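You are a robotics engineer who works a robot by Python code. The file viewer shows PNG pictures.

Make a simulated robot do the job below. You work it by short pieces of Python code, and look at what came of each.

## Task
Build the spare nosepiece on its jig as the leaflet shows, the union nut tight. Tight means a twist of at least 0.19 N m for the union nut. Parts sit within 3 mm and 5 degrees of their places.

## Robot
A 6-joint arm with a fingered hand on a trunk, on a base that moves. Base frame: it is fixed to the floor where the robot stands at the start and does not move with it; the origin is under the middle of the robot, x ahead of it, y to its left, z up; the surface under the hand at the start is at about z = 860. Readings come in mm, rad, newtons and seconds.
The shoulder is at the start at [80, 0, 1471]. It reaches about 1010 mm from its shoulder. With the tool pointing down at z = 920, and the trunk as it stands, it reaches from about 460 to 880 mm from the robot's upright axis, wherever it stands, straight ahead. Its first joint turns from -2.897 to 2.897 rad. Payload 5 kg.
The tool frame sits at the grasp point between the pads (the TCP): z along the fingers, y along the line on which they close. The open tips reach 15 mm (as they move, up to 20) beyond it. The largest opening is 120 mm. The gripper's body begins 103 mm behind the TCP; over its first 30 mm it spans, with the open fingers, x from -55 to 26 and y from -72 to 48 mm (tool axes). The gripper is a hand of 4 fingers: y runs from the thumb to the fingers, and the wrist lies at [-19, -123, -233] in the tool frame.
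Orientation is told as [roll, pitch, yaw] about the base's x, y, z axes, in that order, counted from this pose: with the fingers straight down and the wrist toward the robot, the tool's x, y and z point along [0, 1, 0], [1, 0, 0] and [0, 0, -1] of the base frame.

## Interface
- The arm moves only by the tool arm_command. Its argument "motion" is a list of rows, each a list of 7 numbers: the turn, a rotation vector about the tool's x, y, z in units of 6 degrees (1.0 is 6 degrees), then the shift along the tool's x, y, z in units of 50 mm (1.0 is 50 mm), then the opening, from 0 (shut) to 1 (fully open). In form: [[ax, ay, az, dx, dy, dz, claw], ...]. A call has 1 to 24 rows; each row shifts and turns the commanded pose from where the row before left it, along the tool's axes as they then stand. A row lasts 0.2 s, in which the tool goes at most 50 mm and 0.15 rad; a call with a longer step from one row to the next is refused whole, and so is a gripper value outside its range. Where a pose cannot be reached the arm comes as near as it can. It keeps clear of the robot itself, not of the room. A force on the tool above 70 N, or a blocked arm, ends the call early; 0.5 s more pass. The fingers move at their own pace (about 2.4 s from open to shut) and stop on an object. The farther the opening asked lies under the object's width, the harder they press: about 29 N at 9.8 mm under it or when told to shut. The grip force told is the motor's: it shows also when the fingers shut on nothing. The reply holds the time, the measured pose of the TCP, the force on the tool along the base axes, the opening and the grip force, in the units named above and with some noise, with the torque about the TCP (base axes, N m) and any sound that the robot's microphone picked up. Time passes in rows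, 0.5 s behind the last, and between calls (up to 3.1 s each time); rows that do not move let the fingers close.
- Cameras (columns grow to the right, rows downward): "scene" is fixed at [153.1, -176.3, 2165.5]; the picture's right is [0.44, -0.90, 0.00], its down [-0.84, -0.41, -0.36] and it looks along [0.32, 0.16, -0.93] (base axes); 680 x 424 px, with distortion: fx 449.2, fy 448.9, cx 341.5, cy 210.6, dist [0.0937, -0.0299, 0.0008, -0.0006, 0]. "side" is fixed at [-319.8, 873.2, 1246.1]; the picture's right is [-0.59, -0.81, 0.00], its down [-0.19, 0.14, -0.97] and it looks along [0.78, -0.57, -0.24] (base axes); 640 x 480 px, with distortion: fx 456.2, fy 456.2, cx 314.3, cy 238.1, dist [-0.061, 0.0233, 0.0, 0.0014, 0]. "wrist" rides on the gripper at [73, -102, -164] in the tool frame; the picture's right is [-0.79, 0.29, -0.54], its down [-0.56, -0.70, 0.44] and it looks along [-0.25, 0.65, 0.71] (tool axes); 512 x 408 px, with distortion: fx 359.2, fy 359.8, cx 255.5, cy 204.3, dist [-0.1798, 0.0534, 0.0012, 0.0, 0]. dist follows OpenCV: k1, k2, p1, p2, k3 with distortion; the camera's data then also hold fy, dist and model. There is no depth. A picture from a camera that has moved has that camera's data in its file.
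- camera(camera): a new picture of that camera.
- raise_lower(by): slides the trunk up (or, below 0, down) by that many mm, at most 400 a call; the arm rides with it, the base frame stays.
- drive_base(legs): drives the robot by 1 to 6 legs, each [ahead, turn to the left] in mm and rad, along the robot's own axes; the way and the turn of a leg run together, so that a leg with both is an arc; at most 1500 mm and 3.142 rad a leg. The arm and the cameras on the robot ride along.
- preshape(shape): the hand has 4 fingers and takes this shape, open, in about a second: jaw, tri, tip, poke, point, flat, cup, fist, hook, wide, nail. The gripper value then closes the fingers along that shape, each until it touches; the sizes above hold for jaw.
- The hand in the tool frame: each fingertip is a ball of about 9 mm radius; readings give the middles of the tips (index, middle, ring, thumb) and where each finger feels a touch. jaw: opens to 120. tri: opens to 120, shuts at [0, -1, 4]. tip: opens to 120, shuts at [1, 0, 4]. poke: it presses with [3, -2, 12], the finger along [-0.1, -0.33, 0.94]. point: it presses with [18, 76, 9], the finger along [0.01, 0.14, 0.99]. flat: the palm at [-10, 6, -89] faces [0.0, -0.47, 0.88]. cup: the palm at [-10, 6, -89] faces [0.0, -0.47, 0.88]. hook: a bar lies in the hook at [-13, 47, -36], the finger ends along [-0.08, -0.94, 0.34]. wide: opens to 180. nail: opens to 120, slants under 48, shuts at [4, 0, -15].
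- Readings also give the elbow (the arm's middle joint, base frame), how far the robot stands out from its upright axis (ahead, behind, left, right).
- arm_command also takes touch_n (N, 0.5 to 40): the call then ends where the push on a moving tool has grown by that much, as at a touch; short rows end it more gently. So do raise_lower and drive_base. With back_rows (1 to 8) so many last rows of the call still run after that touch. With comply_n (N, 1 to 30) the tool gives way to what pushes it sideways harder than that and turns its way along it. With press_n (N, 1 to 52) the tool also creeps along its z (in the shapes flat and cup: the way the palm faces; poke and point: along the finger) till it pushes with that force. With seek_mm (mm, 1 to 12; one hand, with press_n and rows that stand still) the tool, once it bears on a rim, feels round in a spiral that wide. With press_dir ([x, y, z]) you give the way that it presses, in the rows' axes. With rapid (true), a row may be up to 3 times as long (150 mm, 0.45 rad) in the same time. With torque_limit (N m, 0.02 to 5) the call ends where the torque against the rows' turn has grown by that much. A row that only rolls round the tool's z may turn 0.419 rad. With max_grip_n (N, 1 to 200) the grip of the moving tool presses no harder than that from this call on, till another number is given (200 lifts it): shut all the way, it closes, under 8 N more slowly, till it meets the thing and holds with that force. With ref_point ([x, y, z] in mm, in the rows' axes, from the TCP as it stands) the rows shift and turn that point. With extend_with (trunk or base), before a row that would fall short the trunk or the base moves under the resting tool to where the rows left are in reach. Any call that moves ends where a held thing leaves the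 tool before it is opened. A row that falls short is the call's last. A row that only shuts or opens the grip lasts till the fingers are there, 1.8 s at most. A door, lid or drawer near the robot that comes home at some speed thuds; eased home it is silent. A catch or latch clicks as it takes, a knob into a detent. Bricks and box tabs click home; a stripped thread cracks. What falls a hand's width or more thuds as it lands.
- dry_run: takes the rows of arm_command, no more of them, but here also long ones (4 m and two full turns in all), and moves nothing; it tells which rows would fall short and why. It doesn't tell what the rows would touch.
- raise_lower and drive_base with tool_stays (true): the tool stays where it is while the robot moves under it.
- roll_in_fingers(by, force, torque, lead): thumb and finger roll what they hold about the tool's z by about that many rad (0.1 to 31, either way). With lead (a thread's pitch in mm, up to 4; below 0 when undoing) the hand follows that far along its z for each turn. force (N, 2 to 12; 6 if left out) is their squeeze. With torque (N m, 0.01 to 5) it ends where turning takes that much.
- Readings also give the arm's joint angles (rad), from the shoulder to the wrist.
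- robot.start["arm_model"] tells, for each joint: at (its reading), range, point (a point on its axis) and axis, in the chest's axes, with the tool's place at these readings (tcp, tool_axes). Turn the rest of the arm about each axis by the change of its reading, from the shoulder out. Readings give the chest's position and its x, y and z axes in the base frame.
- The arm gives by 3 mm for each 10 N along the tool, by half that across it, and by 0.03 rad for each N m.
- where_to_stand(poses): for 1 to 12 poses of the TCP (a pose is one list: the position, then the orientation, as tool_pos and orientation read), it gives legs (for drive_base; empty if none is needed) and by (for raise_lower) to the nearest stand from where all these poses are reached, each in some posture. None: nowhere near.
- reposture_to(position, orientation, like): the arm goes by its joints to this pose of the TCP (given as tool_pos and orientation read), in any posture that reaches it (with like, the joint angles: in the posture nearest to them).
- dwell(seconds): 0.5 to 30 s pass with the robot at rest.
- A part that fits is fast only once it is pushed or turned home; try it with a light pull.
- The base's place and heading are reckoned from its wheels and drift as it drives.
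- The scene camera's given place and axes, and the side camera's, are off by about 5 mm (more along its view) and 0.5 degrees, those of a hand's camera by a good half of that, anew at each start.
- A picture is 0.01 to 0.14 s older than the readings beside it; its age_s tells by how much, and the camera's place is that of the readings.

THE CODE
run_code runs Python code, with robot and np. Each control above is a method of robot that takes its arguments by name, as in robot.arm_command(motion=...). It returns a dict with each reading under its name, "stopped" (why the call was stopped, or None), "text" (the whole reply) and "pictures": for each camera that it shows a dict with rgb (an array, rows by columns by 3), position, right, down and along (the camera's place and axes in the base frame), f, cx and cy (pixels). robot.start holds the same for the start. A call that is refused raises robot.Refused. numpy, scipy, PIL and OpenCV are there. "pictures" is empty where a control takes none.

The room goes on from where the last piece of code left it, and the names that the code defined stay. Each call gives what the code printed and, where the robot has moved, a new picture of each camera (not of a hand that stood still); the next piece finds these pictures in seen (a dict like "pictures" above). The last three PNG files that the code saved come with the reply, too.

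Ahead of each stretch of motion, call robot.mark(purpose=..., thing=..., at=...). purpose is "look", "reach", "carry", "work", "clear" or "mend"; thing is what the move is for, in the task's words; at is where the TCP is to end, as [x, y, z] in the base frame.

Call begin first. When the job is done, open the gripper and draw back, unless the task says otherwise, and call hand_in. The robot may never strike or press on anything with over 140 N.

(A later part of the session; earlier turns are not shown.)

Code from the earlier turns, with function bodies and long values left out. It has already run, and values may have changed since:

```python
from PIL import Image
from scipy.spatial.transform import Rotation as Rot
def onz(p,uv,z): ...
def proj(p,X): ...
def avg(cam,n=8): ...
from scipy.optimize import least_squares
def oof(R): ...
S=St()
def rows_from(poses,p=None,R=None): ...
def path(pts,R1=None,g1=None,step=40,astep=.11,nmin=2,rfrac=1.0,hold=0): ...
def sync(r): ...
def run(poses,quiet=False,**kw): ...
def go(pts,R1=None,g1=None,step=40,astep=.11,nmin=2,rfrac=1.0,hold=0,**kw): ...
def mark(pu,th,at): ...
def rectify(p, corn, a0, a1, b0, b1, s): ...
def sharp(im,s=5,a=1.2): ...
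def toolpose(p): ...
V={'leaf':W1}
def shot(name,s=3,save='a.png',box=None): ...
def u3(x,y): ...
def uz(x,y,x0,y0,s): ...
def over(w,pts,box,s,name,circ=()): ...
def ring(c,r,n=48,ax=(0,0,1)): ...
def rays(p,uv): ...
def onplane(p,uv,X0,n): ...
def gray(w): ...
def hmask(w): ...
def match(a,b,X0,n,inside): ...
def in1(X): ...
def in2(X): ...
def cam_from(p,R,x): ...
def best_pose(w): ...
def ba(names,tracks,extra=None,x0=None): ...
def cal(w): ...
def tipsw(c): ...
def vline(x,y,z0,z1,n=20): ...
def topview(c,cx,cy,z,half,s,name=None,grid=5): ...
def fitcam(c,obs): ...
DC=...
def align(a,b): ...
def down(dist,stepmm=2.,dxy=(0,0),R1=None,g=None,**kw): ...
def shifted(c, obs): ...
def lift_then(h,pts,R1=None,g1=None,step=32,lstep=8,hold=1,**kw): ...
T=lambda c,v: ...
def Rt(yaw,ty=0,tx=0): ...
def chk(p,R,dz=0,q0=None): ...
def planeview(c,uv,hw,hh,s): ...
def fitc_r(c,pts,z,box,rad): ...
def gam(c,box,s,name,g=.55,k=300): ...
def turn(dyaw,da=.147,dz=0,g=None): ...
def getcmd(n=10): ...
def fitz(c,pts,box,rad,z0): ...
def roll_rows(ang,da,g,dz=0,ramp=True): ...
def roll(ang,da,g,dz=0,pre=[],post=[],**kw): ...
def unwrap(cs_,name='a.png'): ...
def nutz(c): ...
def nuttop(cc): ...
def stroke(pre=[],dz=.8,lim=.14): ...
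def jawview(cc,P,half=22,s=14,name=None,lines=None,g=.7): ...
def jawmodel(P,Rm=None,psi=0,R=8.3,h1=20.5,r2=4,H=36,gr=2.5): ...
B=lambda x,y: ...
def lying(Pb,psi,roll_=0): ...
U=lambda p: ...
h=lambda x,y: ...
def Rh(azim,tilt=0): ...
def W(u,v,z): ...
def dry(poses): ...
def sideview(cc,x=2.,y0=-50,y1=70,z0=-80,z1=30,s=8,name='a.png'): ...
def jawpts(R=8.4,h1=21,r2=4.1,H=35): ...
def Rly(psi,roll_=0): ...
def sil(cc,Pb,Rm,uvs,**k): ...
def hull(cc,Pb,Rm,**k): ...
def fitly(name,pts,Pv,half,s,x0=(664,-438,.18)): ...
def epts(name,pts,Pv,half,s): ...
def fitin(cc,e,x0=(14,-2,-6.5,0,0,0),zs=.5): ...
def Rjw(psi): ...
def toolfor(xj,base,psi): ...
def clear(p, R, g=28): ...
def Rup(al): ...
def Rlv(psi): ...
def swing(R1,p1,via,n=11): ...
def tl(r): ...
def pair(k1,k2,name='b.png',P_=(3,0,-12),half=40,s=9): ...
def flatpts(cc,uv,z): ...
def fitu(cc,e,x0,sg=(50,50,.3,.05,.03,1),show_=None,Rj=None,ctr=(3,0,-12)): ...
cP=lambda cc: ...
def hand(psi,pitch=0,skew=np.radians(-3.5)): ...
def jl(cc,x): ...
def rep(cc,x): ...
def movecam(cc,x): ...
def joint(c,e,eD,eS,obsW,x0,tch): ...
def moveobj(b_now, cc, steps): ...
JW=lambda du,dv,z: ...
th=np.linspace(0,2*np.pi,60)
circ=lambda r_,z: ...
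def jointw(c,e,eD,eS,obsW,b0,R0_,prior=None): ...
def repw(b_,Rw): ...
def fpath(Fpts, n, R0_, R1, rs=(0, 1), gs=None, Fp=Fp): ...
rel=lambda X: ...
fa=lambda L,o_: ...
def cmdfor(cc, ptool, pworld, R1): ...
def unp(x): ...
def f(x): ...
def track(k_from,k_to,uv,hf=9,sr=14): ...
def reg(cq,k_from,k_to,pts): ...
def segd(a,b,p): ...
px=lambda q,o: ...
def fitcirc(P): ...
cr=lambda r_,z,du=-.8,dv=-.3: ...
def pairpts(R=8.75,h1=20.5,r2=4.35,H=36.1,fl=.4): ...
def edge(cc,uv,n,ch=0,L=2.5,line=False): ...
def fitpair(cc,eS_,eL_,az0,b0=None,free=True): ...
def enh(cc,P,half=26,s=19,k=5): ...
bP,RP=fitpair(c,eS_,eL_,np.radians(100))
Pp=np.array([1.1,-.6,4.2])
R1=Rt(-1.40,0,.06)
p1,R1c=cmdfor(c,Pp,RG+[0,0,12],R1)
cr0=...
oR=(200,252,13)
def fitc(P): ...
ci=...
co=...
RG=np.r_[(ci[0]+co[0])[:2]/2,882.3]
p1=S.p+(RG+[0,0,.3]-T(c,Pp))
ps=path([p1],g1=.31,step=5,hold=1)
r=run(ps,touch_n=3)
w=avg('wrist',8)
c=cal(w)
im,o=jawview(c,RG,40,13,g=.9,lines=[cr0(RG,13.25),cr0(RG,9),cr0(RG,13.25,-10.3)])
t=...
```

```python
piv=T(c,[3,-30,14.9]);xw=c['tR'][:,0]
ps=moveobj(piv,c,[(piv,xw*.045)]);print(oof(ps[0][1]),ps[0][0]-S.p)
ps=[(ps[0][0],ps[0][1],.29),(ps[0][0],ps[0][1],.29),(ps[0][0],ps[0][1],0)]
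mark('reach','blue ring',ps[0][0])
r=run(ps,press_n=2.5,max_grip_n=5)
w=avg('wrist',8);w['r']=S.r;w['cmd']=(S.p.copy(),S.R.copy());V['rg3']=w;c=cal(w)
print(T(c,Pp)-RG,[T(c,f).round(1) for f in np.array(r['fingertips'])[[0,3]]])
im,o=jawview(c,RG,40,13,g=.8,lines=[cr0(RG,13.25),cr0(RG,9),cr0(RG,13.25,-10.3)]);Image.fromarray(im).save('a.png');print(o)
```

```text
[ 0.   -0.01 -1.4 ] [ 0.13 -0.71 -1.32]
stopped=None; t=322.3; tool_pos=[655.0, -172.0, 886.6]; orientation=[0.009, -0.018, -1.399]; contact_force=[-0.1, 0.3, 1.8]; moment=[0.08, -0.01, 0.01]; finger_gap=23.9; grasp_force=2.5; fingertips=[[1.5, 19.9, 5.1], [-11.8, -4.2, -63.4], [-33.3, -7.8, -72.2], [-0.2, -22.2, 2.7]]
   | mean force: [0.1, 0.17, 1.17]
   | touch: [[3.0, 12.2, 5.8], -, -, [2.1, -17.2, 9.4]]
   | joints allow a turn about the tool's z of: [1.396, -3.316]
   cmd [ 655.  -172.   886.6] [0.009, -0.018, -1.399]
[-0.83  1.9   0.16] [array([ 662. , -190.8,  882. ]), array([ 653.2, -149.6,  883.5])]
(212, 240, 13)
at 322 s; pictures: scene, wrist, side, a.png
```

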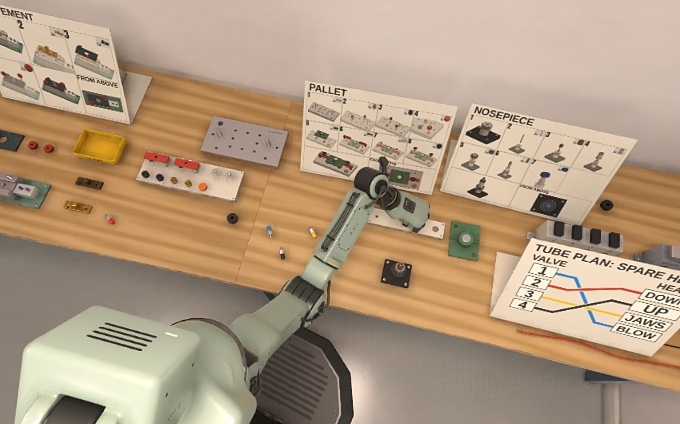

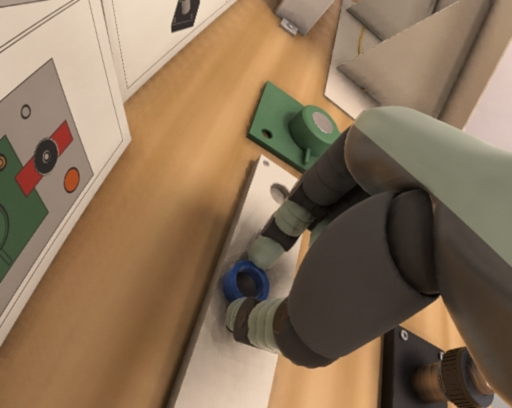

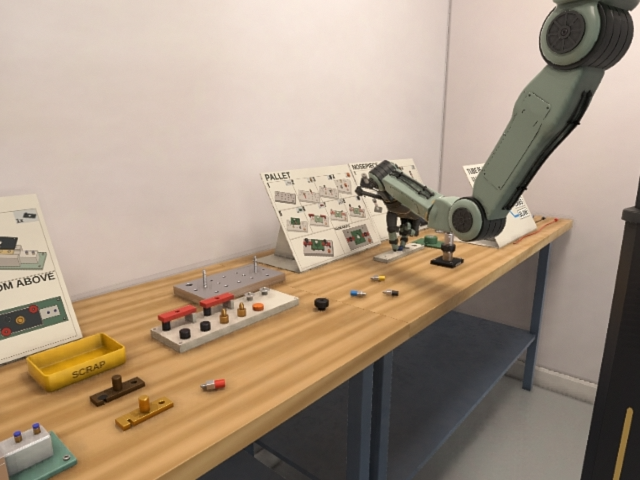

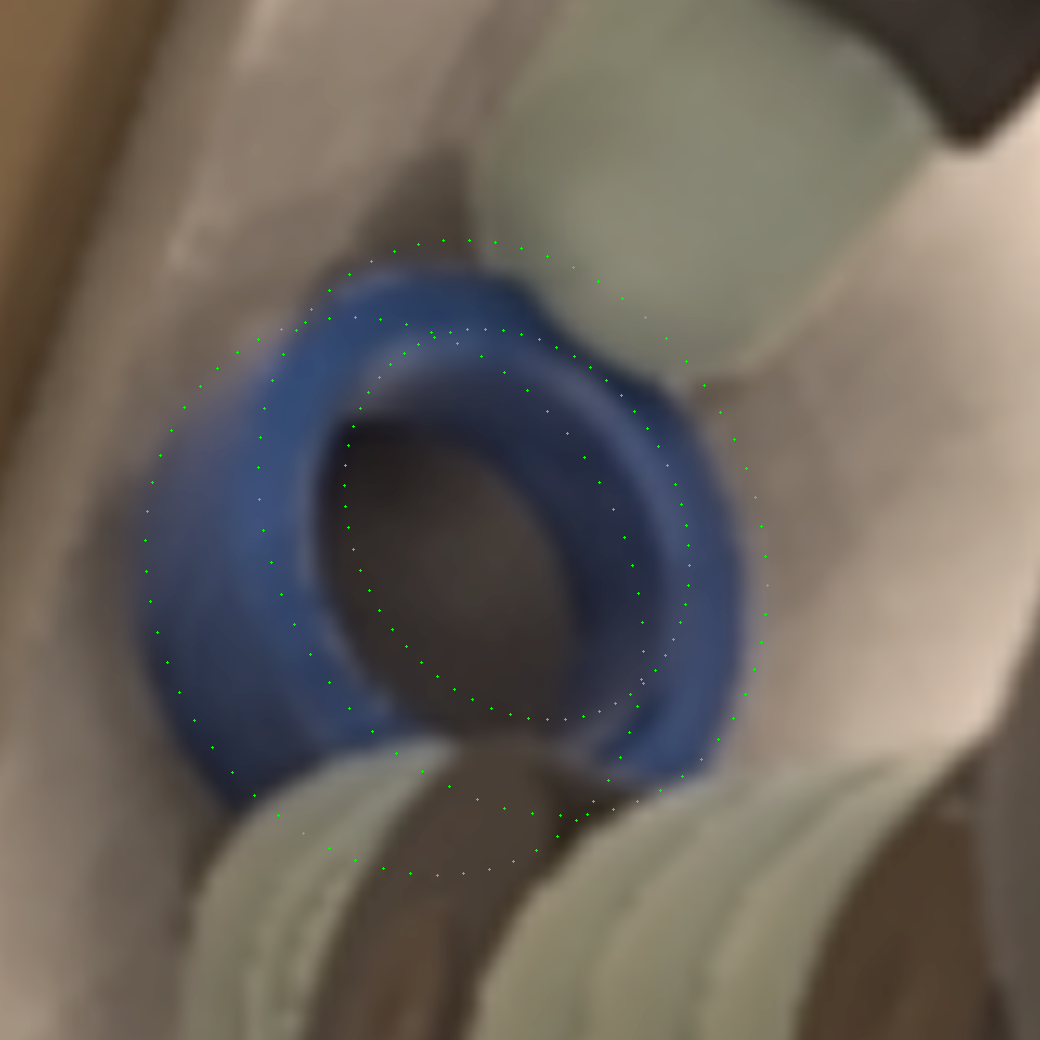

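```python
p0=S.p.copy();mark('carry','blue ring',p0+[0,0,6])
r=run([(p0+[0,0,z],S.R.copy(),0) for z in(1.5,4,6)],max_grip_n=5)
w=avg('wrist',8);w['r']=S.r;w['cmd']=(S.p.copy(),S.R.copy());V['rg4']=w;c=cal(w)
pair('rg3','rg4','a.png',P_=(1,0,6),half=36,s=10)
```

```text
stopped=None; t=323.2; tool_pos=[658.0, -171.3, 892.0]; orientation=[0.008, -0.018, -1.399]; contact_force=[-0.1, -0.4, 0.6]; moment=[0.01, -0.03, -0.01]; finger_gap=24.1; grasp_force=3.3; fingertips=[[1.7, 19.9, 4.7], [-11.9, -5.4, -62.3], [-33.9, -7.3, -72.3], [-0.2, -22.2, 2.7]]
   | touch: [[2.4, 12.6, 6.1], -, -, [1.6, -14.1, 6.3]]
   | joints allow a turn about the tool's z of: [1.396, -3.316]
   cmd [ 655.  -172.   892.6] [0.009, -0.018, -1.399]
at 323 s; pictures: scene, wrist, side, a.png
```

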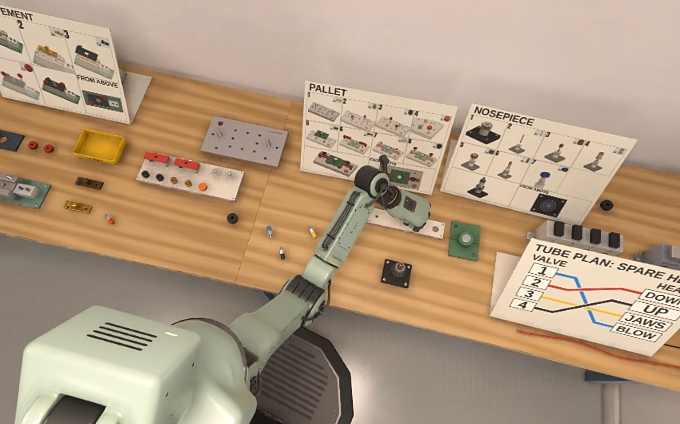

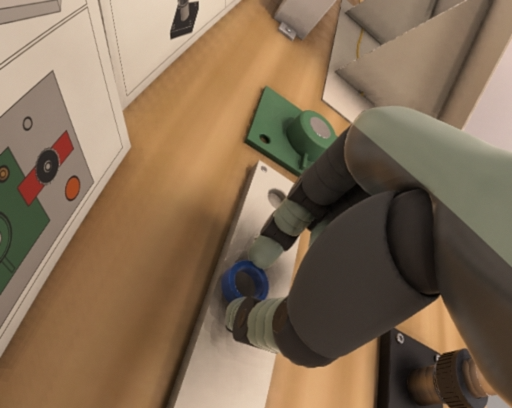

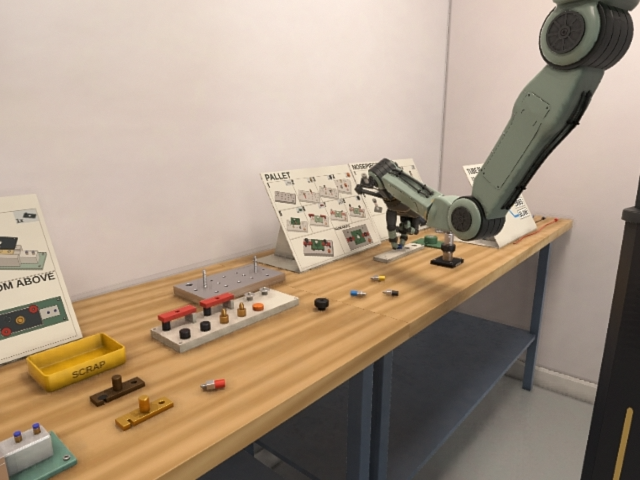

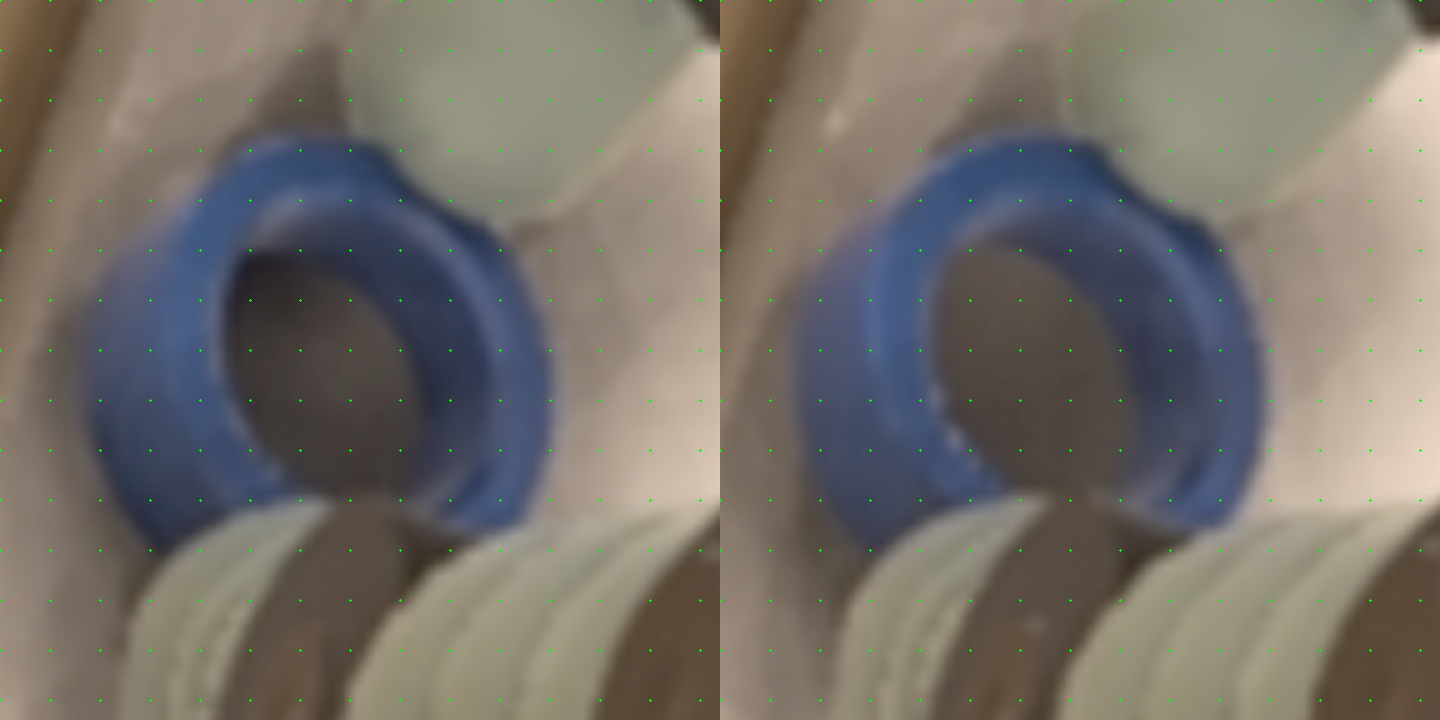

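```python
r=robot.dwell(seconds=2.5);S.r=r;print(tl(r))
w=avg('wrist',8);w['r']=S.r;w['cmd']=(S.p.copy(),S.R.copy());V['rg5']=w;c=cal(w)
pair('rg4','rg5','a.png',P_=(1,0,6),half=36,s=10)
```

```text
['t: 325.7', 'finger_gap: 22.1', 'grasp_force: 3.1', 'fingertips: [[0.6, 19.9, 5.2], [-11.9, -5.4, -62.3], [-33.9, -7.3, -72.3], [1.4, -20.5, 3.3]]', 'touch: [[3.8, 12.8, 6.6], -, -, [2.2, -13.4, 6.3]]']
at 326 s; pictures: scene, wrist, side, a.png
```

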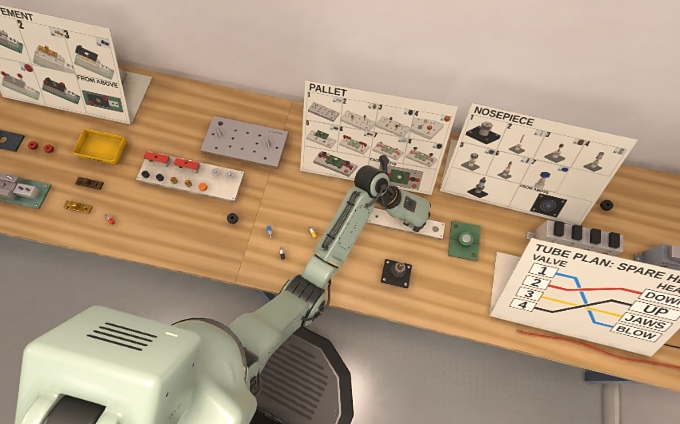

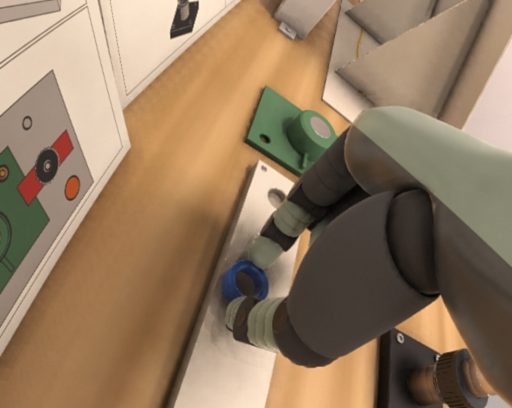

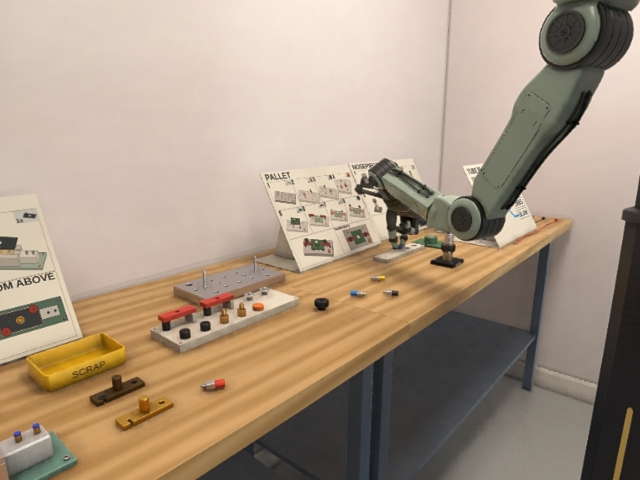

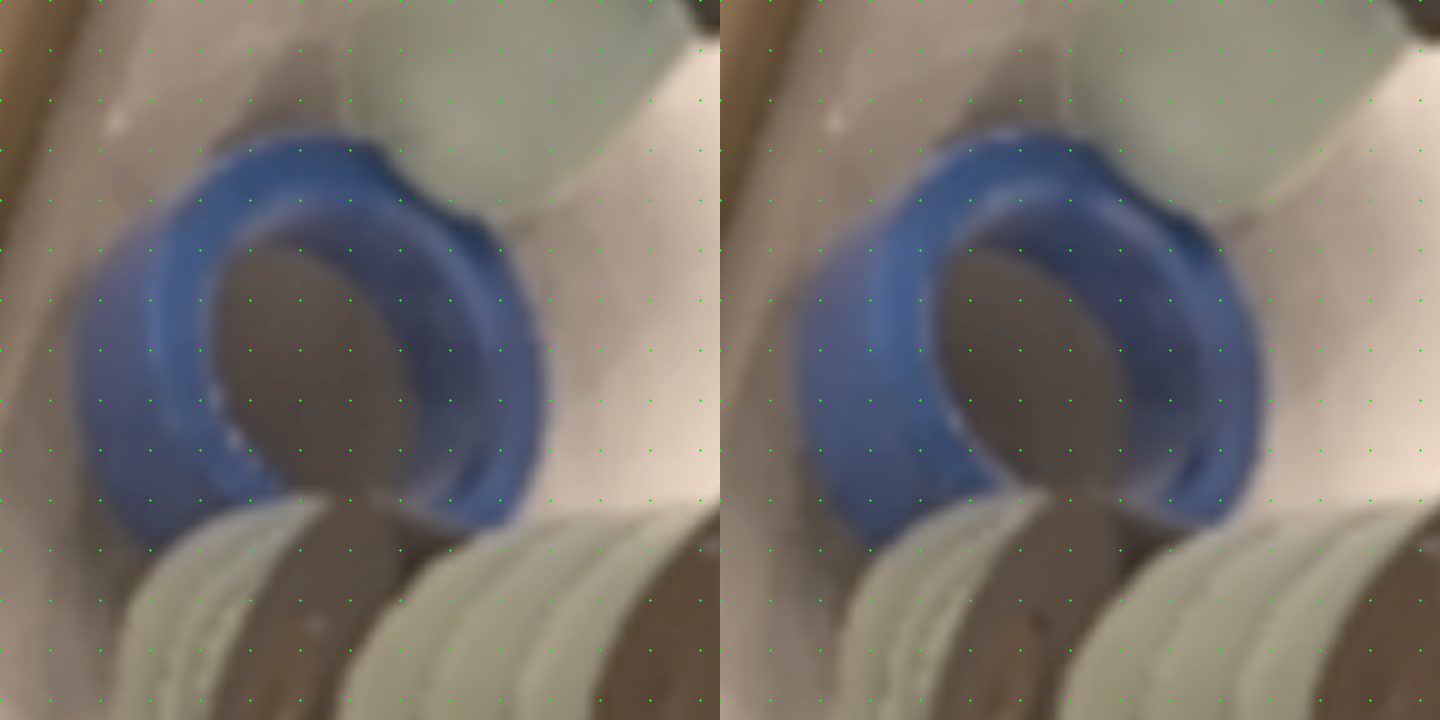

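```python
w=avg('wrist',16);w['r']=S.r;w['cmd']=(S.p.copy(),S.R.copy());V['rg5']=w;c=cal(w)
im,oG=jawview(c,T(c,(1,0,6)),36,14,g=.7);Image.fromarray(im).save('a.png');print(oG)
```

```text
(214, 247, 14)
at 326 s; pictures: a.png
```

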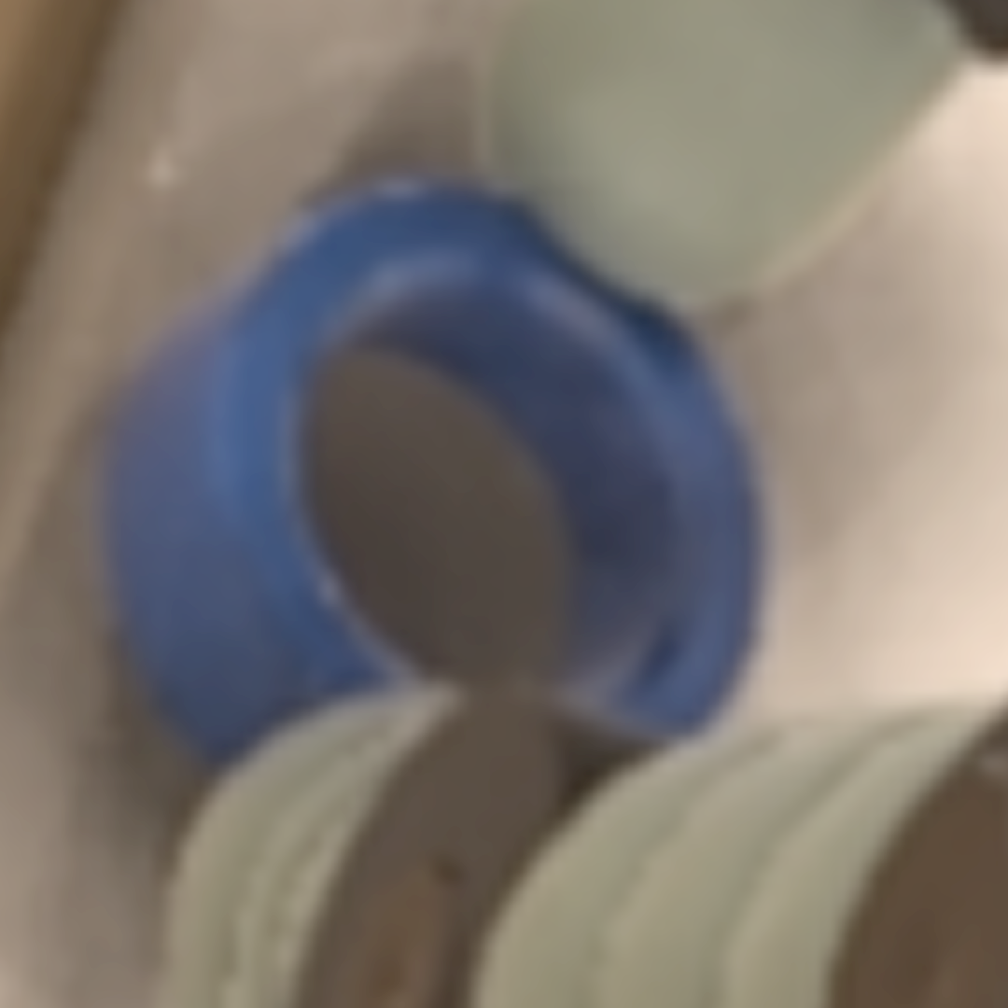

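```python
tt=np.linspace(0,2*np.pi,720)
def ringfit(cc,sets,C0,A0=None):
    def mk(x): return C0+x[:3],Rot.from_rotvec([x[3],x[4],0]).as_matrix()
    def f(x):
        C,Rm=mk(x);o=[]
        for (r_,z),E in sets:
            q=proj(cc,np.c_[r_*np.cos(tt),r_*np.sin(tt),0*tt+z]@Rm.T+C)
            for e in E:
                i=min(718,np.argmin(np.linalg.norm(q-e,axis=1)));t=q[i+1]-q[i];t/=np.linalg.norm(t);o.append((t[0]*(e-q[i])[1]-t[1]*(e-q[i])[0])/.35)
        return np.r_[o,x[2]/.6]
    s=least_squares(f,np.zeros(5),x_scale=[1,1,1,.05,.05]);C,Rm=mk(s.x);print(s.fun.round(1));print('top',C.round(1),'tool',(cc['tR'].T@(C-cc['tp'])).round(1),'axis deg',np.degrees(Rm[:2,2]).round(1));return C,Rm
P_=lambda L,o:[px(q,o) for q in L]
sets=[((13.3,-.4),P_([(300,222),(410,180),(500,200),(720,385),(757,480),(764,580),(745,680),(715,725)],oG)),((13.3,-9.9),P_([(150,352),(108,440),(106,540),(130,660),(170,735)],oG)),((9.2,-.3),P_([(308,400),(303,480),(330,580),(380,645)],oG)),((9.1,-9.8),P_([(380,345),(450,372),(520,440),(568,540),(572,620)],oG))]
C,Rm=ringfit(c,sets,T(c,(2,-.6,5.8)))
cT=c['tR'].T@(C-Rm[:,2]*5-c['tp']);aT=c['tR'].T@Rm[:,2];print(cT,aT)
print(np.array(S.r['tool_pos'])-c['tp'],np.array(V['jd3']['r']['tool_pos'])-nutz(cal(V['jd3']))['tp'],V['jd3']['cmd'][0]-nutz(cal(V['jd3']))['tp'],V['rg1']['cmd'][0]-cal(V['rg1'])['tp'],S.p-c['tp'])
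```

```text
[ 1.6  1.2 -1.8 -1.6 -0.7 -0.4  1.1  0.7  0.1  0.6 -0.7  0.6  1.3 -0.6 -0.9 -0.1 -0.3  1.   0.7  0.   0.7  1.1  0.7]
top [ 660.1 -172.3  885.5] tool [2.1 0.2 5.4] axis deg [1.  2.2]
[ 2.    0.28 10.42] [ 0.03 -0.02 -1.  ]
shift [-0.64 -0.38 -0.25] [ 0.   0.   0.   0.2 -0.  -0.2]
shift [-0.64 -0.38 -0.25] [ 0.   0.   0.   0.2 -0.  -0.2]
[0.09 1.02 0.98] [-0.02  2.55  1.54] [-1.88  0.97 -1.29] [-2.89  1.31 -3.25] [-2.91  0.32  1.68]
at 326 s; pictures: none, as the robot has not moved
```

```python
Rr=Rot.from_rotvec(np.cross(Rm[:,2],[0,0,1])).as_matrix();R1c=Rr@S.R
Cn=T(c,cT);tg=JW(.2,.4,982)+[1.0,-.3,1.9];off=S.p+S.R@cT-Cn
pts=[Cn,Cn+[0,0,65],Cn+[-45,-9,128],tg+[22,4,45],tg+[0,0,24],tg]
ps=fpath([p+off for p in pts],18,S.R,R1c,rs=(.2,.8),Fp=cT);ps+=[ps[-1]]
print([rel(p_+R_@cT-off).tolist() for p_,R_,_ in ps])
t=robot.dry_run(motion=rows_from(ps))['text'];print(t)
if 'every row is in reach' in t:
    mark('carry','blue ring',ps[-1][0])
    r=run(ps,max_grip_n=5)
    w=avg('wrist',16);w['r']=S.r;w['cmd']=(S.p.copy(),S.R.copy());V['rg6']=w;c=nutz(cal(w))
    print(rel(T(c,cT)),np.degrees((c['tR']@aT)[:2]))
    pair('rg5','rg6','b.png',P_=(1,0,6),half=36,s=10)
    im,oG=jawview(c,T(c,(1,0,6)),36,14,g=.7,lines=[pairpts()[::3]@RP.T+bP]);Image.fromarray(im).save('a.png');print(oG)
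```

```text
[[170.4, -5.6, 883.8], [170.4, -5.6, 892.6], [170.3, -5.6, 906.8], [169.0, -5.6, 926.5], [164.5, -5.4, 945.6], [156.2, -5.2, 963.5], [145.3, -4.8, 979.9], [131.4, -4.4, 993.8], [115.0, -3.9, 1004.7], [96.9, -3.4, 1012.5], [78.0, -2.8, 1017.9], [58.6, -2.2, 1021.5], [39.0, -1.6, 1023.6], [19.5, -1.0, 1022.1], [5.0, -0.3, 1009.5], [1.2, -0.1, 995.9], [1.1, -0.1, 987.2], [1.1, -0.1, 983.9], [1.1, -0.1, 983.9]]
would fall short: row 12, 13 (row 12: joint 5 at its end (1 is at the shoulder); short by 21.0 mm and 0.0 rad; another posture of the arm reaches the last pose; with extend_with the robot looks for a place from which the rows are in reach)
fingertips at the last pose, as now bent (base frame): [[495.0, -225.0, 990.0], [476.0, -204.0, 1059.0], [455.0, -206.0, 1067.0], [488.0, -185.0, 993.0]]
at 326 s; pictures: scene, wrist, side
```

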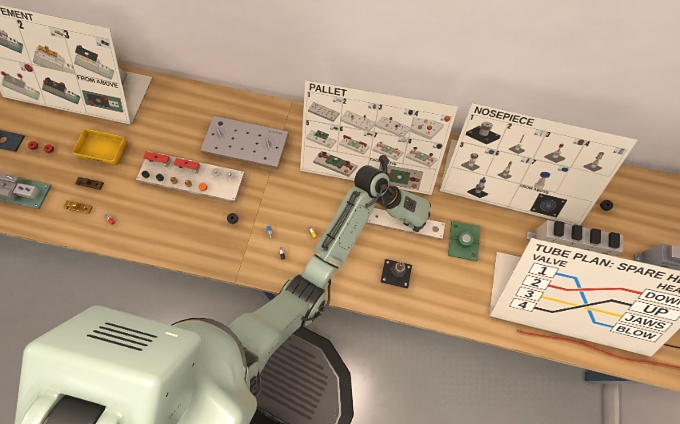

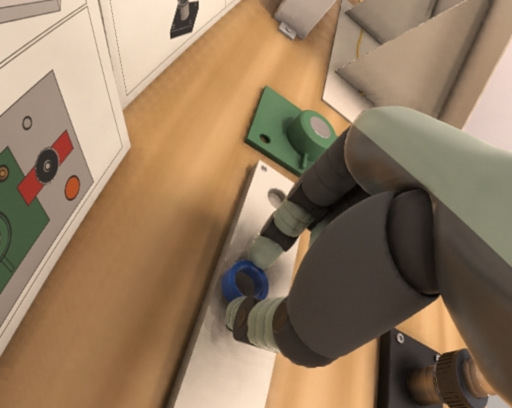

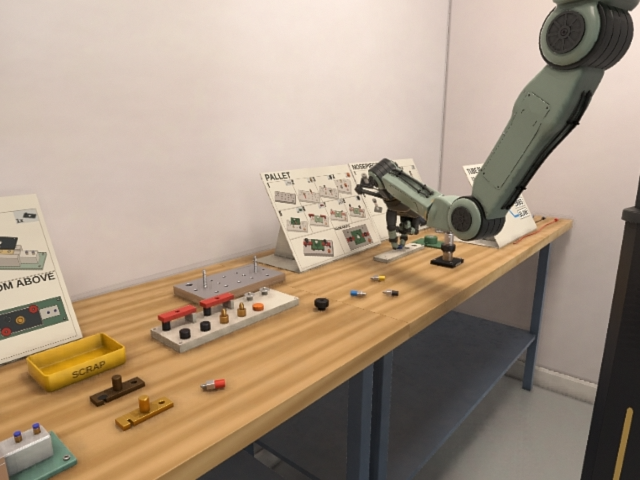

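```python
R1c=Rjw(.15)@Rr@S.R
pts=[Cn,Cn+[0,0,60],Cn+[-50,-10,112],tg+[16,3,26],tg+[0,0,17],tg]
ps=fpath([p+off for p in pts],17,S.R,R1c,rs=(.2,.75),Fp=cT);ps+=[ps[-1]]
print([rel(p_+R_@cT-off).tolist() for p_,R_,_ in ps])
t=robot.dry_run(motion=rows_from(ps))['text'];print(t)
if 'every row is in reach' in t:
    mark('carry','blue ring',ps[-1][0])
    r=run(ps,max_grip_n=5)
    w=avg('wrist',16);w['r']=S.r;w['cmd']=(S.p.copy(),S.R.copy());V['rg6']=w;c=nutz(cal(w))
    print(rel(T(c,cT)),np.degrees((c['tR']@aT)[:2]))
    pair('rg5','rg6','b.png',P_=(1,0,6),half=36,s=10)
    im,oG=jawview(c,T(c,(1,0,6)),36,14,g=.7,lines=[pairpts()[::3]@RP.T+bP]);Image.fromarray(im).save('a.png');print(oG)
```

```text
[[170.4, -5.6, 883.9], [170.4, -5.6, 892.8], [170.2, -5.6, 907.4], [168.2, -5.6, 926.3], [161.8, -5.4, 944.1], [151.1, -5.0, 959.7], [137.6, -4.6, 973.2], [121.9, -4.1, 983.8], [104.6, -3.6, 991.7], [86.5, -3.0, 997.4], [67.9, -2.4, 1001.3], [49.1, -1.8, 1004.2], [30.2, -1.2, 1006.4], [11.3, -0.6, 1006.2], [1.7, -0.1, 996.2], [1.1, -0.1, 987.3], [1.1, -0.1, 983.9], [1.1, -0.1, 983.9]]
every row is in reach
fingertips at the last pose, as now bent (base frame): [[498.0, -225.0, 990.0], [476.0, -207.0, 1059.0], [456.0, -212.0, 1067.0], [485.0, -186.0, 993.0]]
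stopped=None; t=329.4; tool_pos=[489.9, -206.9, 997.3]; orientation=[0.03, 0.023, -1.252]; contact_force=[-0.1, 0.1, 0.7]; moment=[-0.03, 0.03, 0.02]; finger_gap=20.6; grasp_force=2.7; fingertips=[[0.6, 19.9, 5.2], [-11.4, -3.6, -65.1], [-33.6, -7.0, -72.9], [1.4, -20.5, 3.3]]
   | touch: [[2.6, 12.7, 7.9], -, -, [2.5, -14.3, 7.2]]
   | joints allow a turn about the tool's z of: [0.175, -1.745]
   cmd [ 488.79 -205.76  995.95] [0.032, 0.018, -1.249]
shift [ 0.23 -0.61 -0.33] [-0.  -0.2  0.2  0.3 -0.1 -0.1]
[ -0.1  -1.2 985.8] [ 0.08 -0.24]
(214, 247, 14)
at 329 s; pictures: scene, wrist, side, b.png, a.png
```

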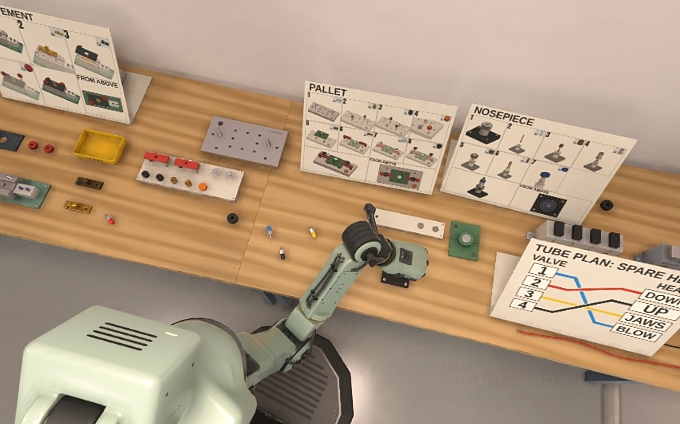

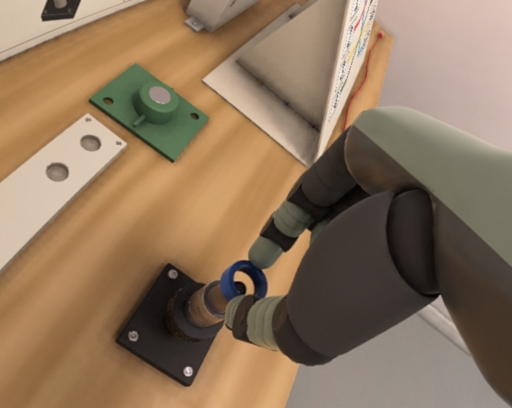

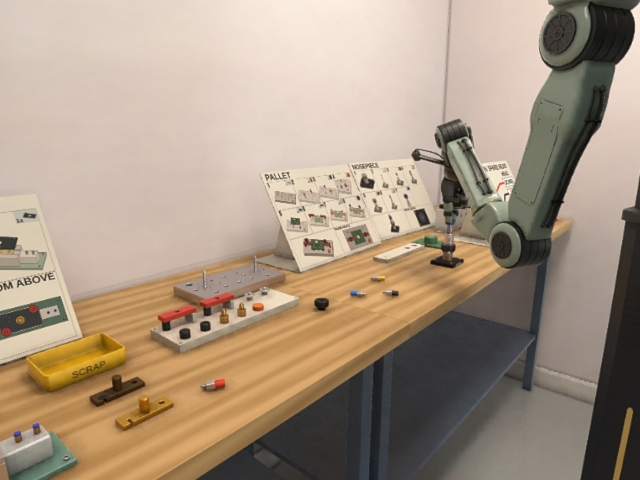

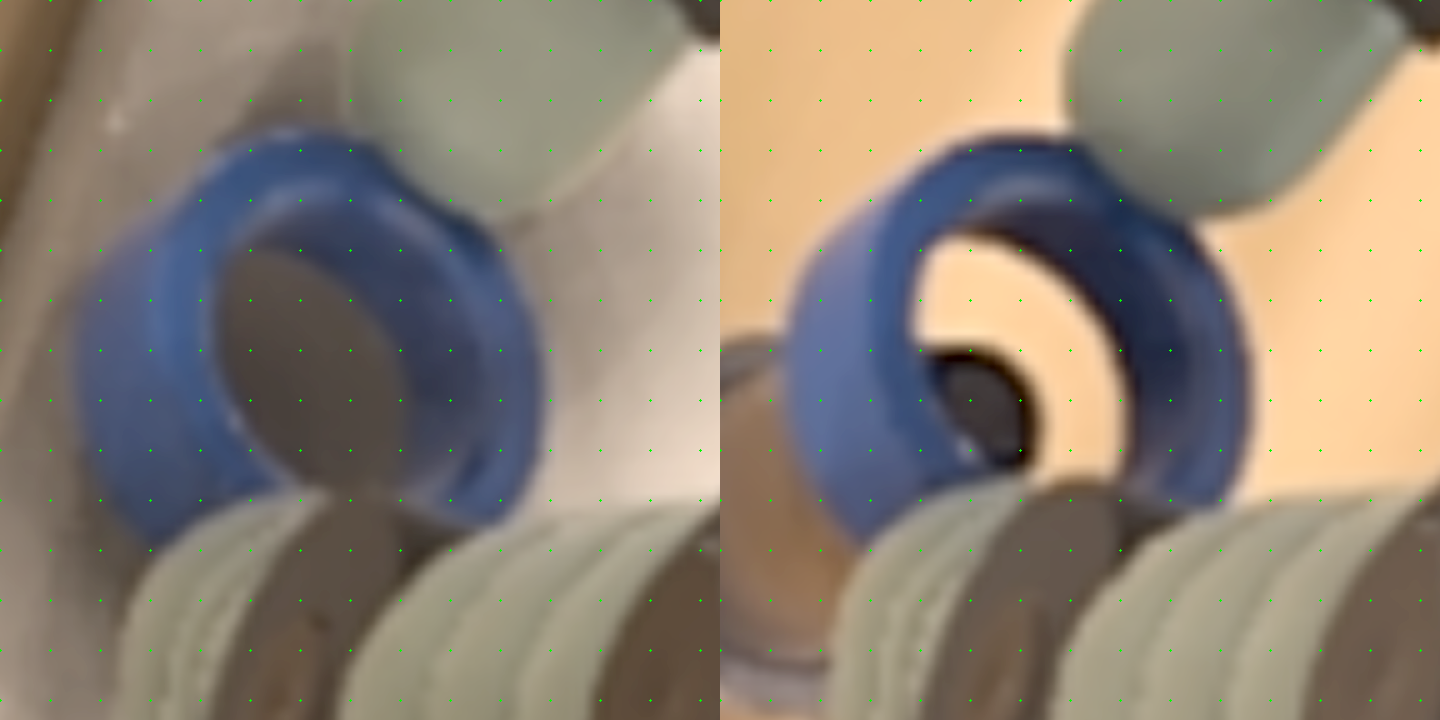

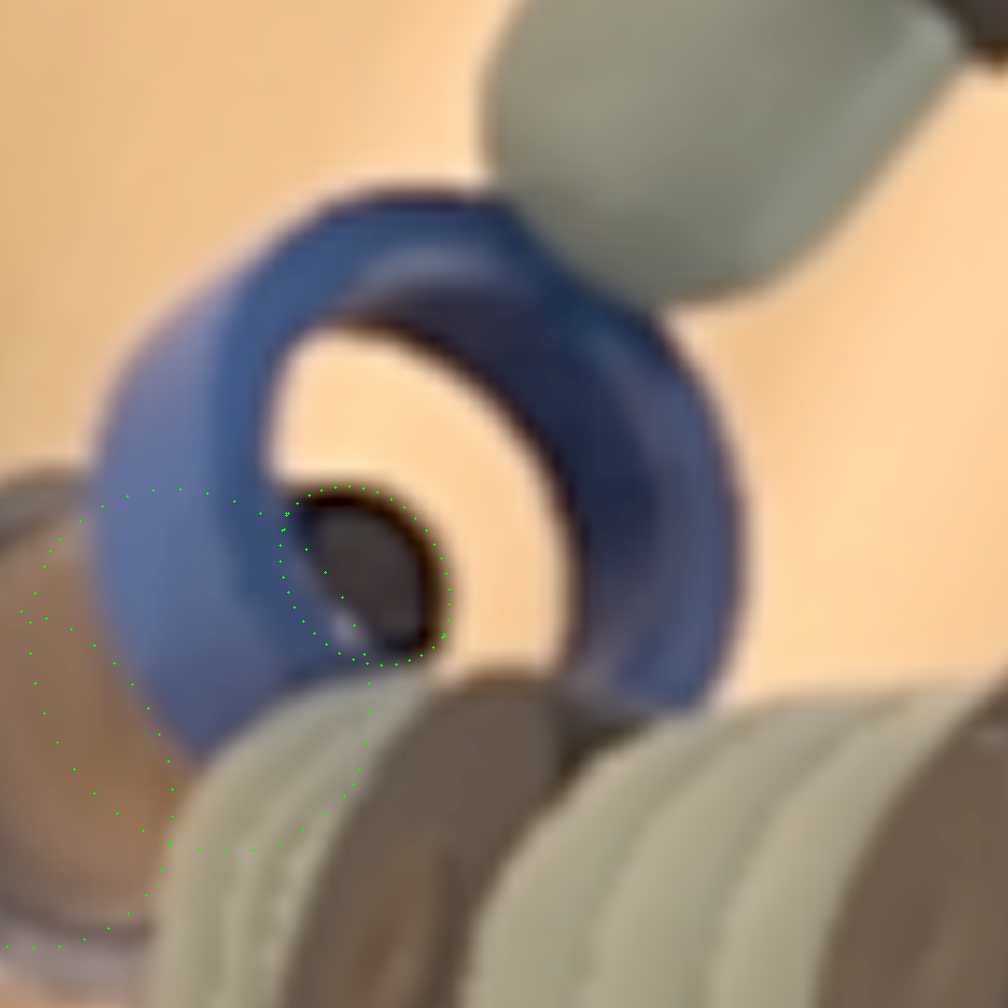

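```python
Cn=T(c,cT+[.3,0,.9]);d=JW(.1,.4,957.6)-Cn;print(rel(Cn),d)
mark('carry','blue ring',S.p+d)
p0=S.p.copy();zs=[3,8,13,17.5,21.5,24.5,26.5,28,29]
ps=[(p0+np.r_[d[:2]*min(1,(i+1)/2),-z],S.R.copy(),0) for i,z in enumerate(zs)]
r=run(ps,touch_n=2.5,max_grip_n=5)
w=avg('wrist',16);w['r']=S.r;w['cmd']=(S.p.copy(),S.R.copy());V['rg7']=w;c=nutz(cal(w))
print(rel(T(c,cT+[.3,0,.9])))
im,oG=jawview(c,T(c,(1,0,6)),40,12,g=.7,lines=[circ(13.3,962.4),circ(13.3,952.8),circ(4.35,981.5)]);Image.fromarray(im).save('a.png');print(oG)
DC['rgb']=avg('side',16)['rgb'];im,o=jawview(DC,JW(0,0,960),22,20,g=.9);Image.fromarray(im).save('b.png')
```

```text
[  0.2  -1.2 985. ] [ -0.43   1.5  -27.35]
stopped=None; t=331.4; tool_pos=[490.0, -204.9, 967.8]; orientation=[0.028, 0.019, -1.253]; contact_force=[0.2, -0.7, 1.8]; moment=[-0.07, -0.04, -0.01]; finger_gap=20.8; grasp_force=2.7; fingertips=[[1.7, 19.6, 4.5], [-11.2, -4.0, -63.2], [-33.2, -6.7, -71.4], [1.4, -20.5, 3.3]]
   | touch: [[2.6, 12.9, 5.2], -, -, [2.9, -14.0, 7.2]]
   | joints allow a turn about the tool's z of: [0.349, -1.92]
   cmd [ 488.35 -204.25  966.95] [0.032, 0.018, -1.249]
shift [-0.16 -0.69  0.32] [-0.1 -0.1  0.1  0.   0.  -0. ]
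[  0.2   0.4 956.2]
(210, 243, 12)
at 331 s; pictures: scene, wrist, side, a.png, b.png
```

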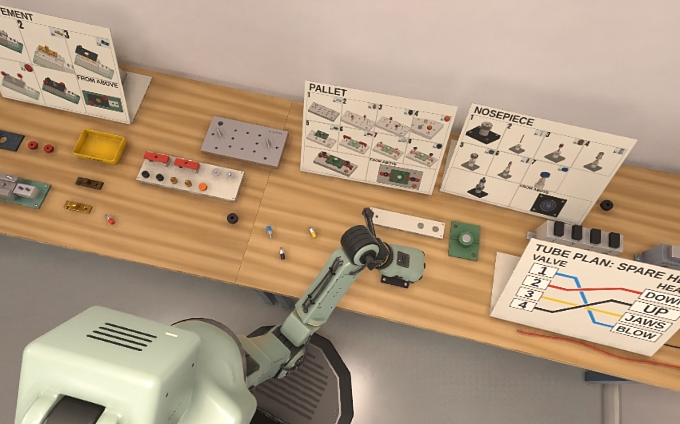

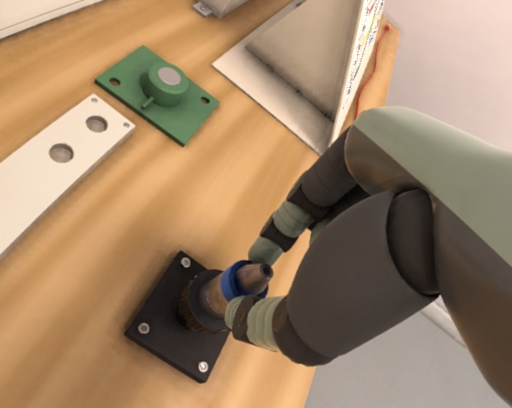

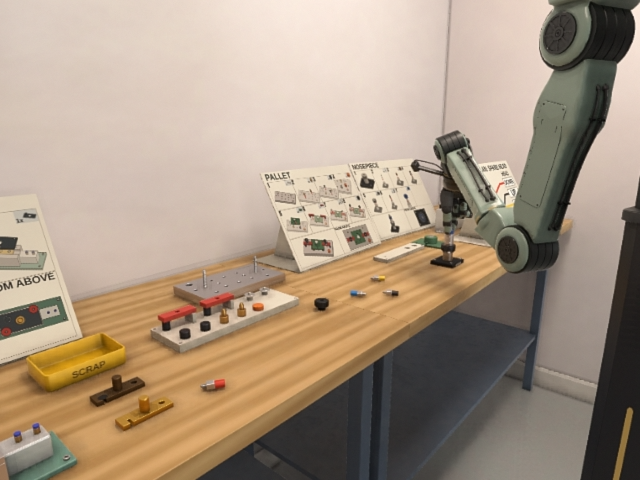

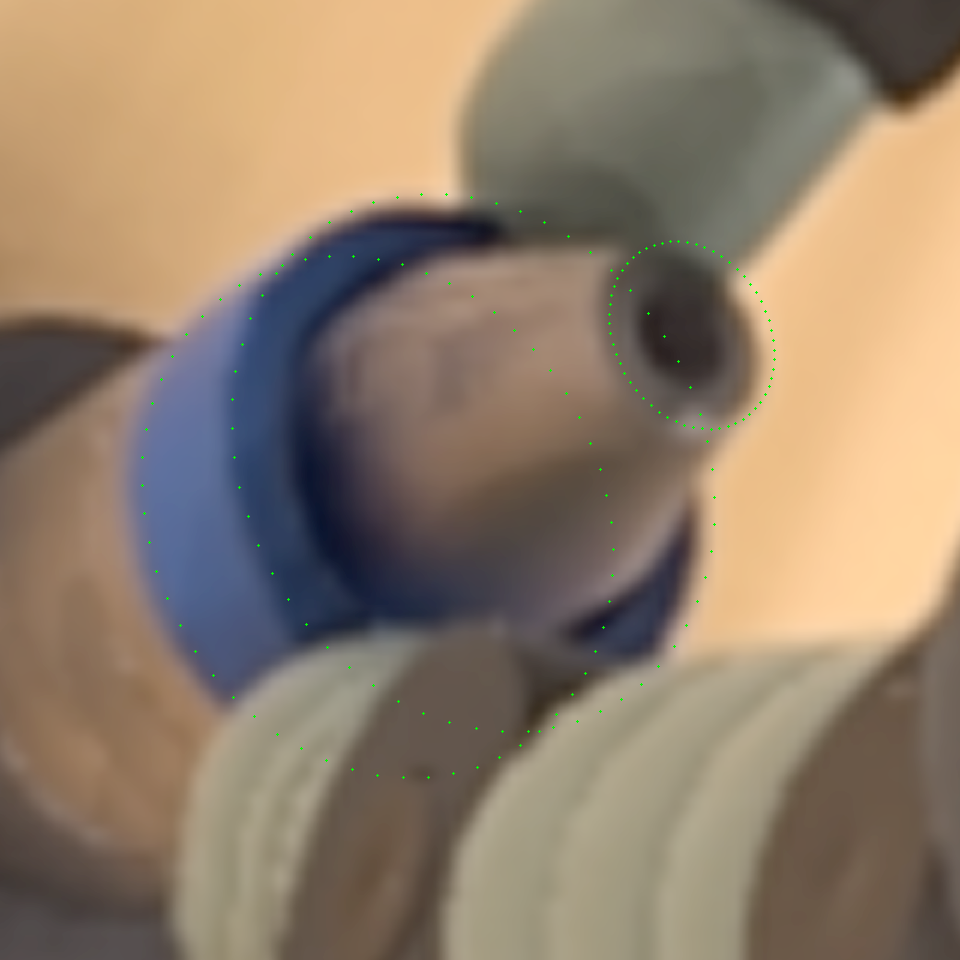

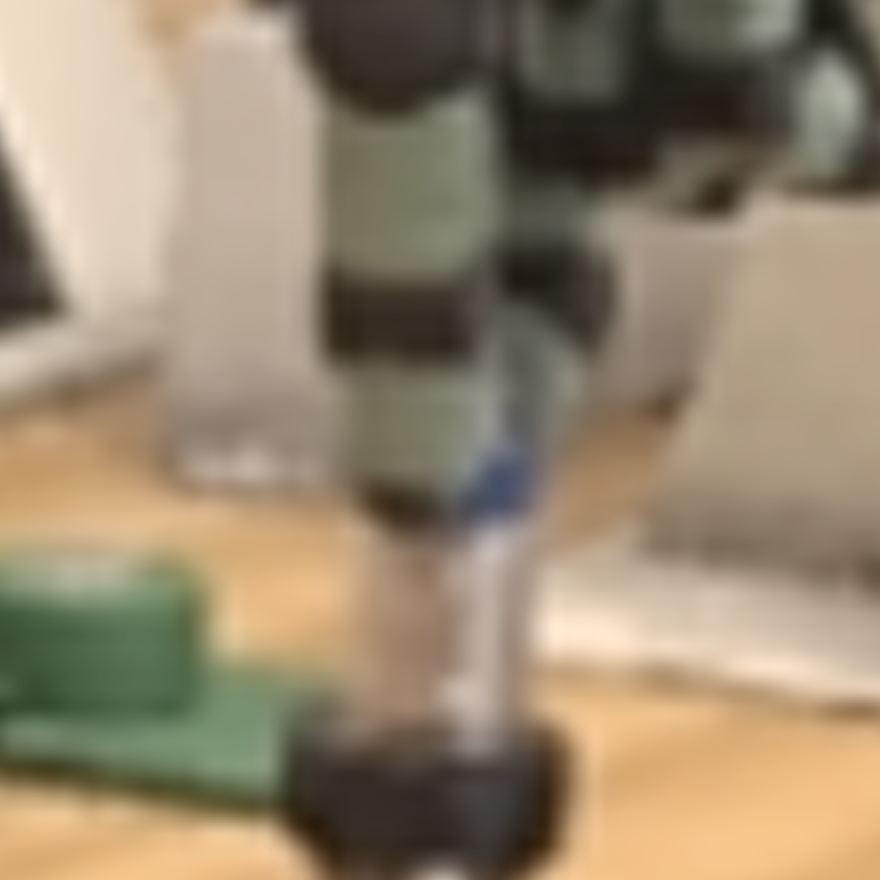

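```python
p0=S.p.copy();mark('work','blue ring',p0-[0,0,2])
r=run([(p0-[0,0,z],S.R.copy(),0) for z in(1,2)],max_grip_n=5)
w=avg('wrist',16);w['r']=S.r;w['cmd']=(S.p.copy(),S.R.copy());V['rg8']=w;c=nutz(cal(w))
print(rel(T(c,cT+[.3,0,.9])))
c7=nutz(cal(V['rg7']))
Image.fromarray(np.hstack([jawview(cc,JW(0,0,964),36,10,g=.7,lines=[circ(13.3,962.4),circ(13.3,952.8),circ(4.35,981.5)])[0] for cc in(c7,c)])).save('a.png')
```

```text
stopped=None; t=332.3; tool_pos=[490.4, -204.9, 966.8]; orientation=[0.031, 0.019, -1.253]; contact_force=[-0.1, -0.9, 4.6]; moment=[0.0, -0.05, -0.03]; finger_gap=22.5; grasp_force=5.1; fingertips=[[1.3, 19.6, 4.8], [-11.3, -3.6, -66.2], [-32.9, -6.3, -75.2], [0.4, -20.6, 3.2]]
   | touch: [[2.6, 12.2, 4.9], -, -, [2.1, -12.6, 5.0]]
   | joints allow a turn about the tool's z of: [0.349, -1.92]
   | heard: snap
   cmd [ 488.35 -204.25  964.95] [0.032, 0.018, -1.249]
shift [ 0.34 -0.53 -0.11] [-0.1 -0.1 -0.   0.1  0.1 -0.1]
[ -0.1   0.3 955.1]
shift [-0.16 -0.69  0.32] [-0.1 -0.1  0.1  0.   0.  -0. ]
at 332 s; pictures: scene, wrist, side, a.png
```

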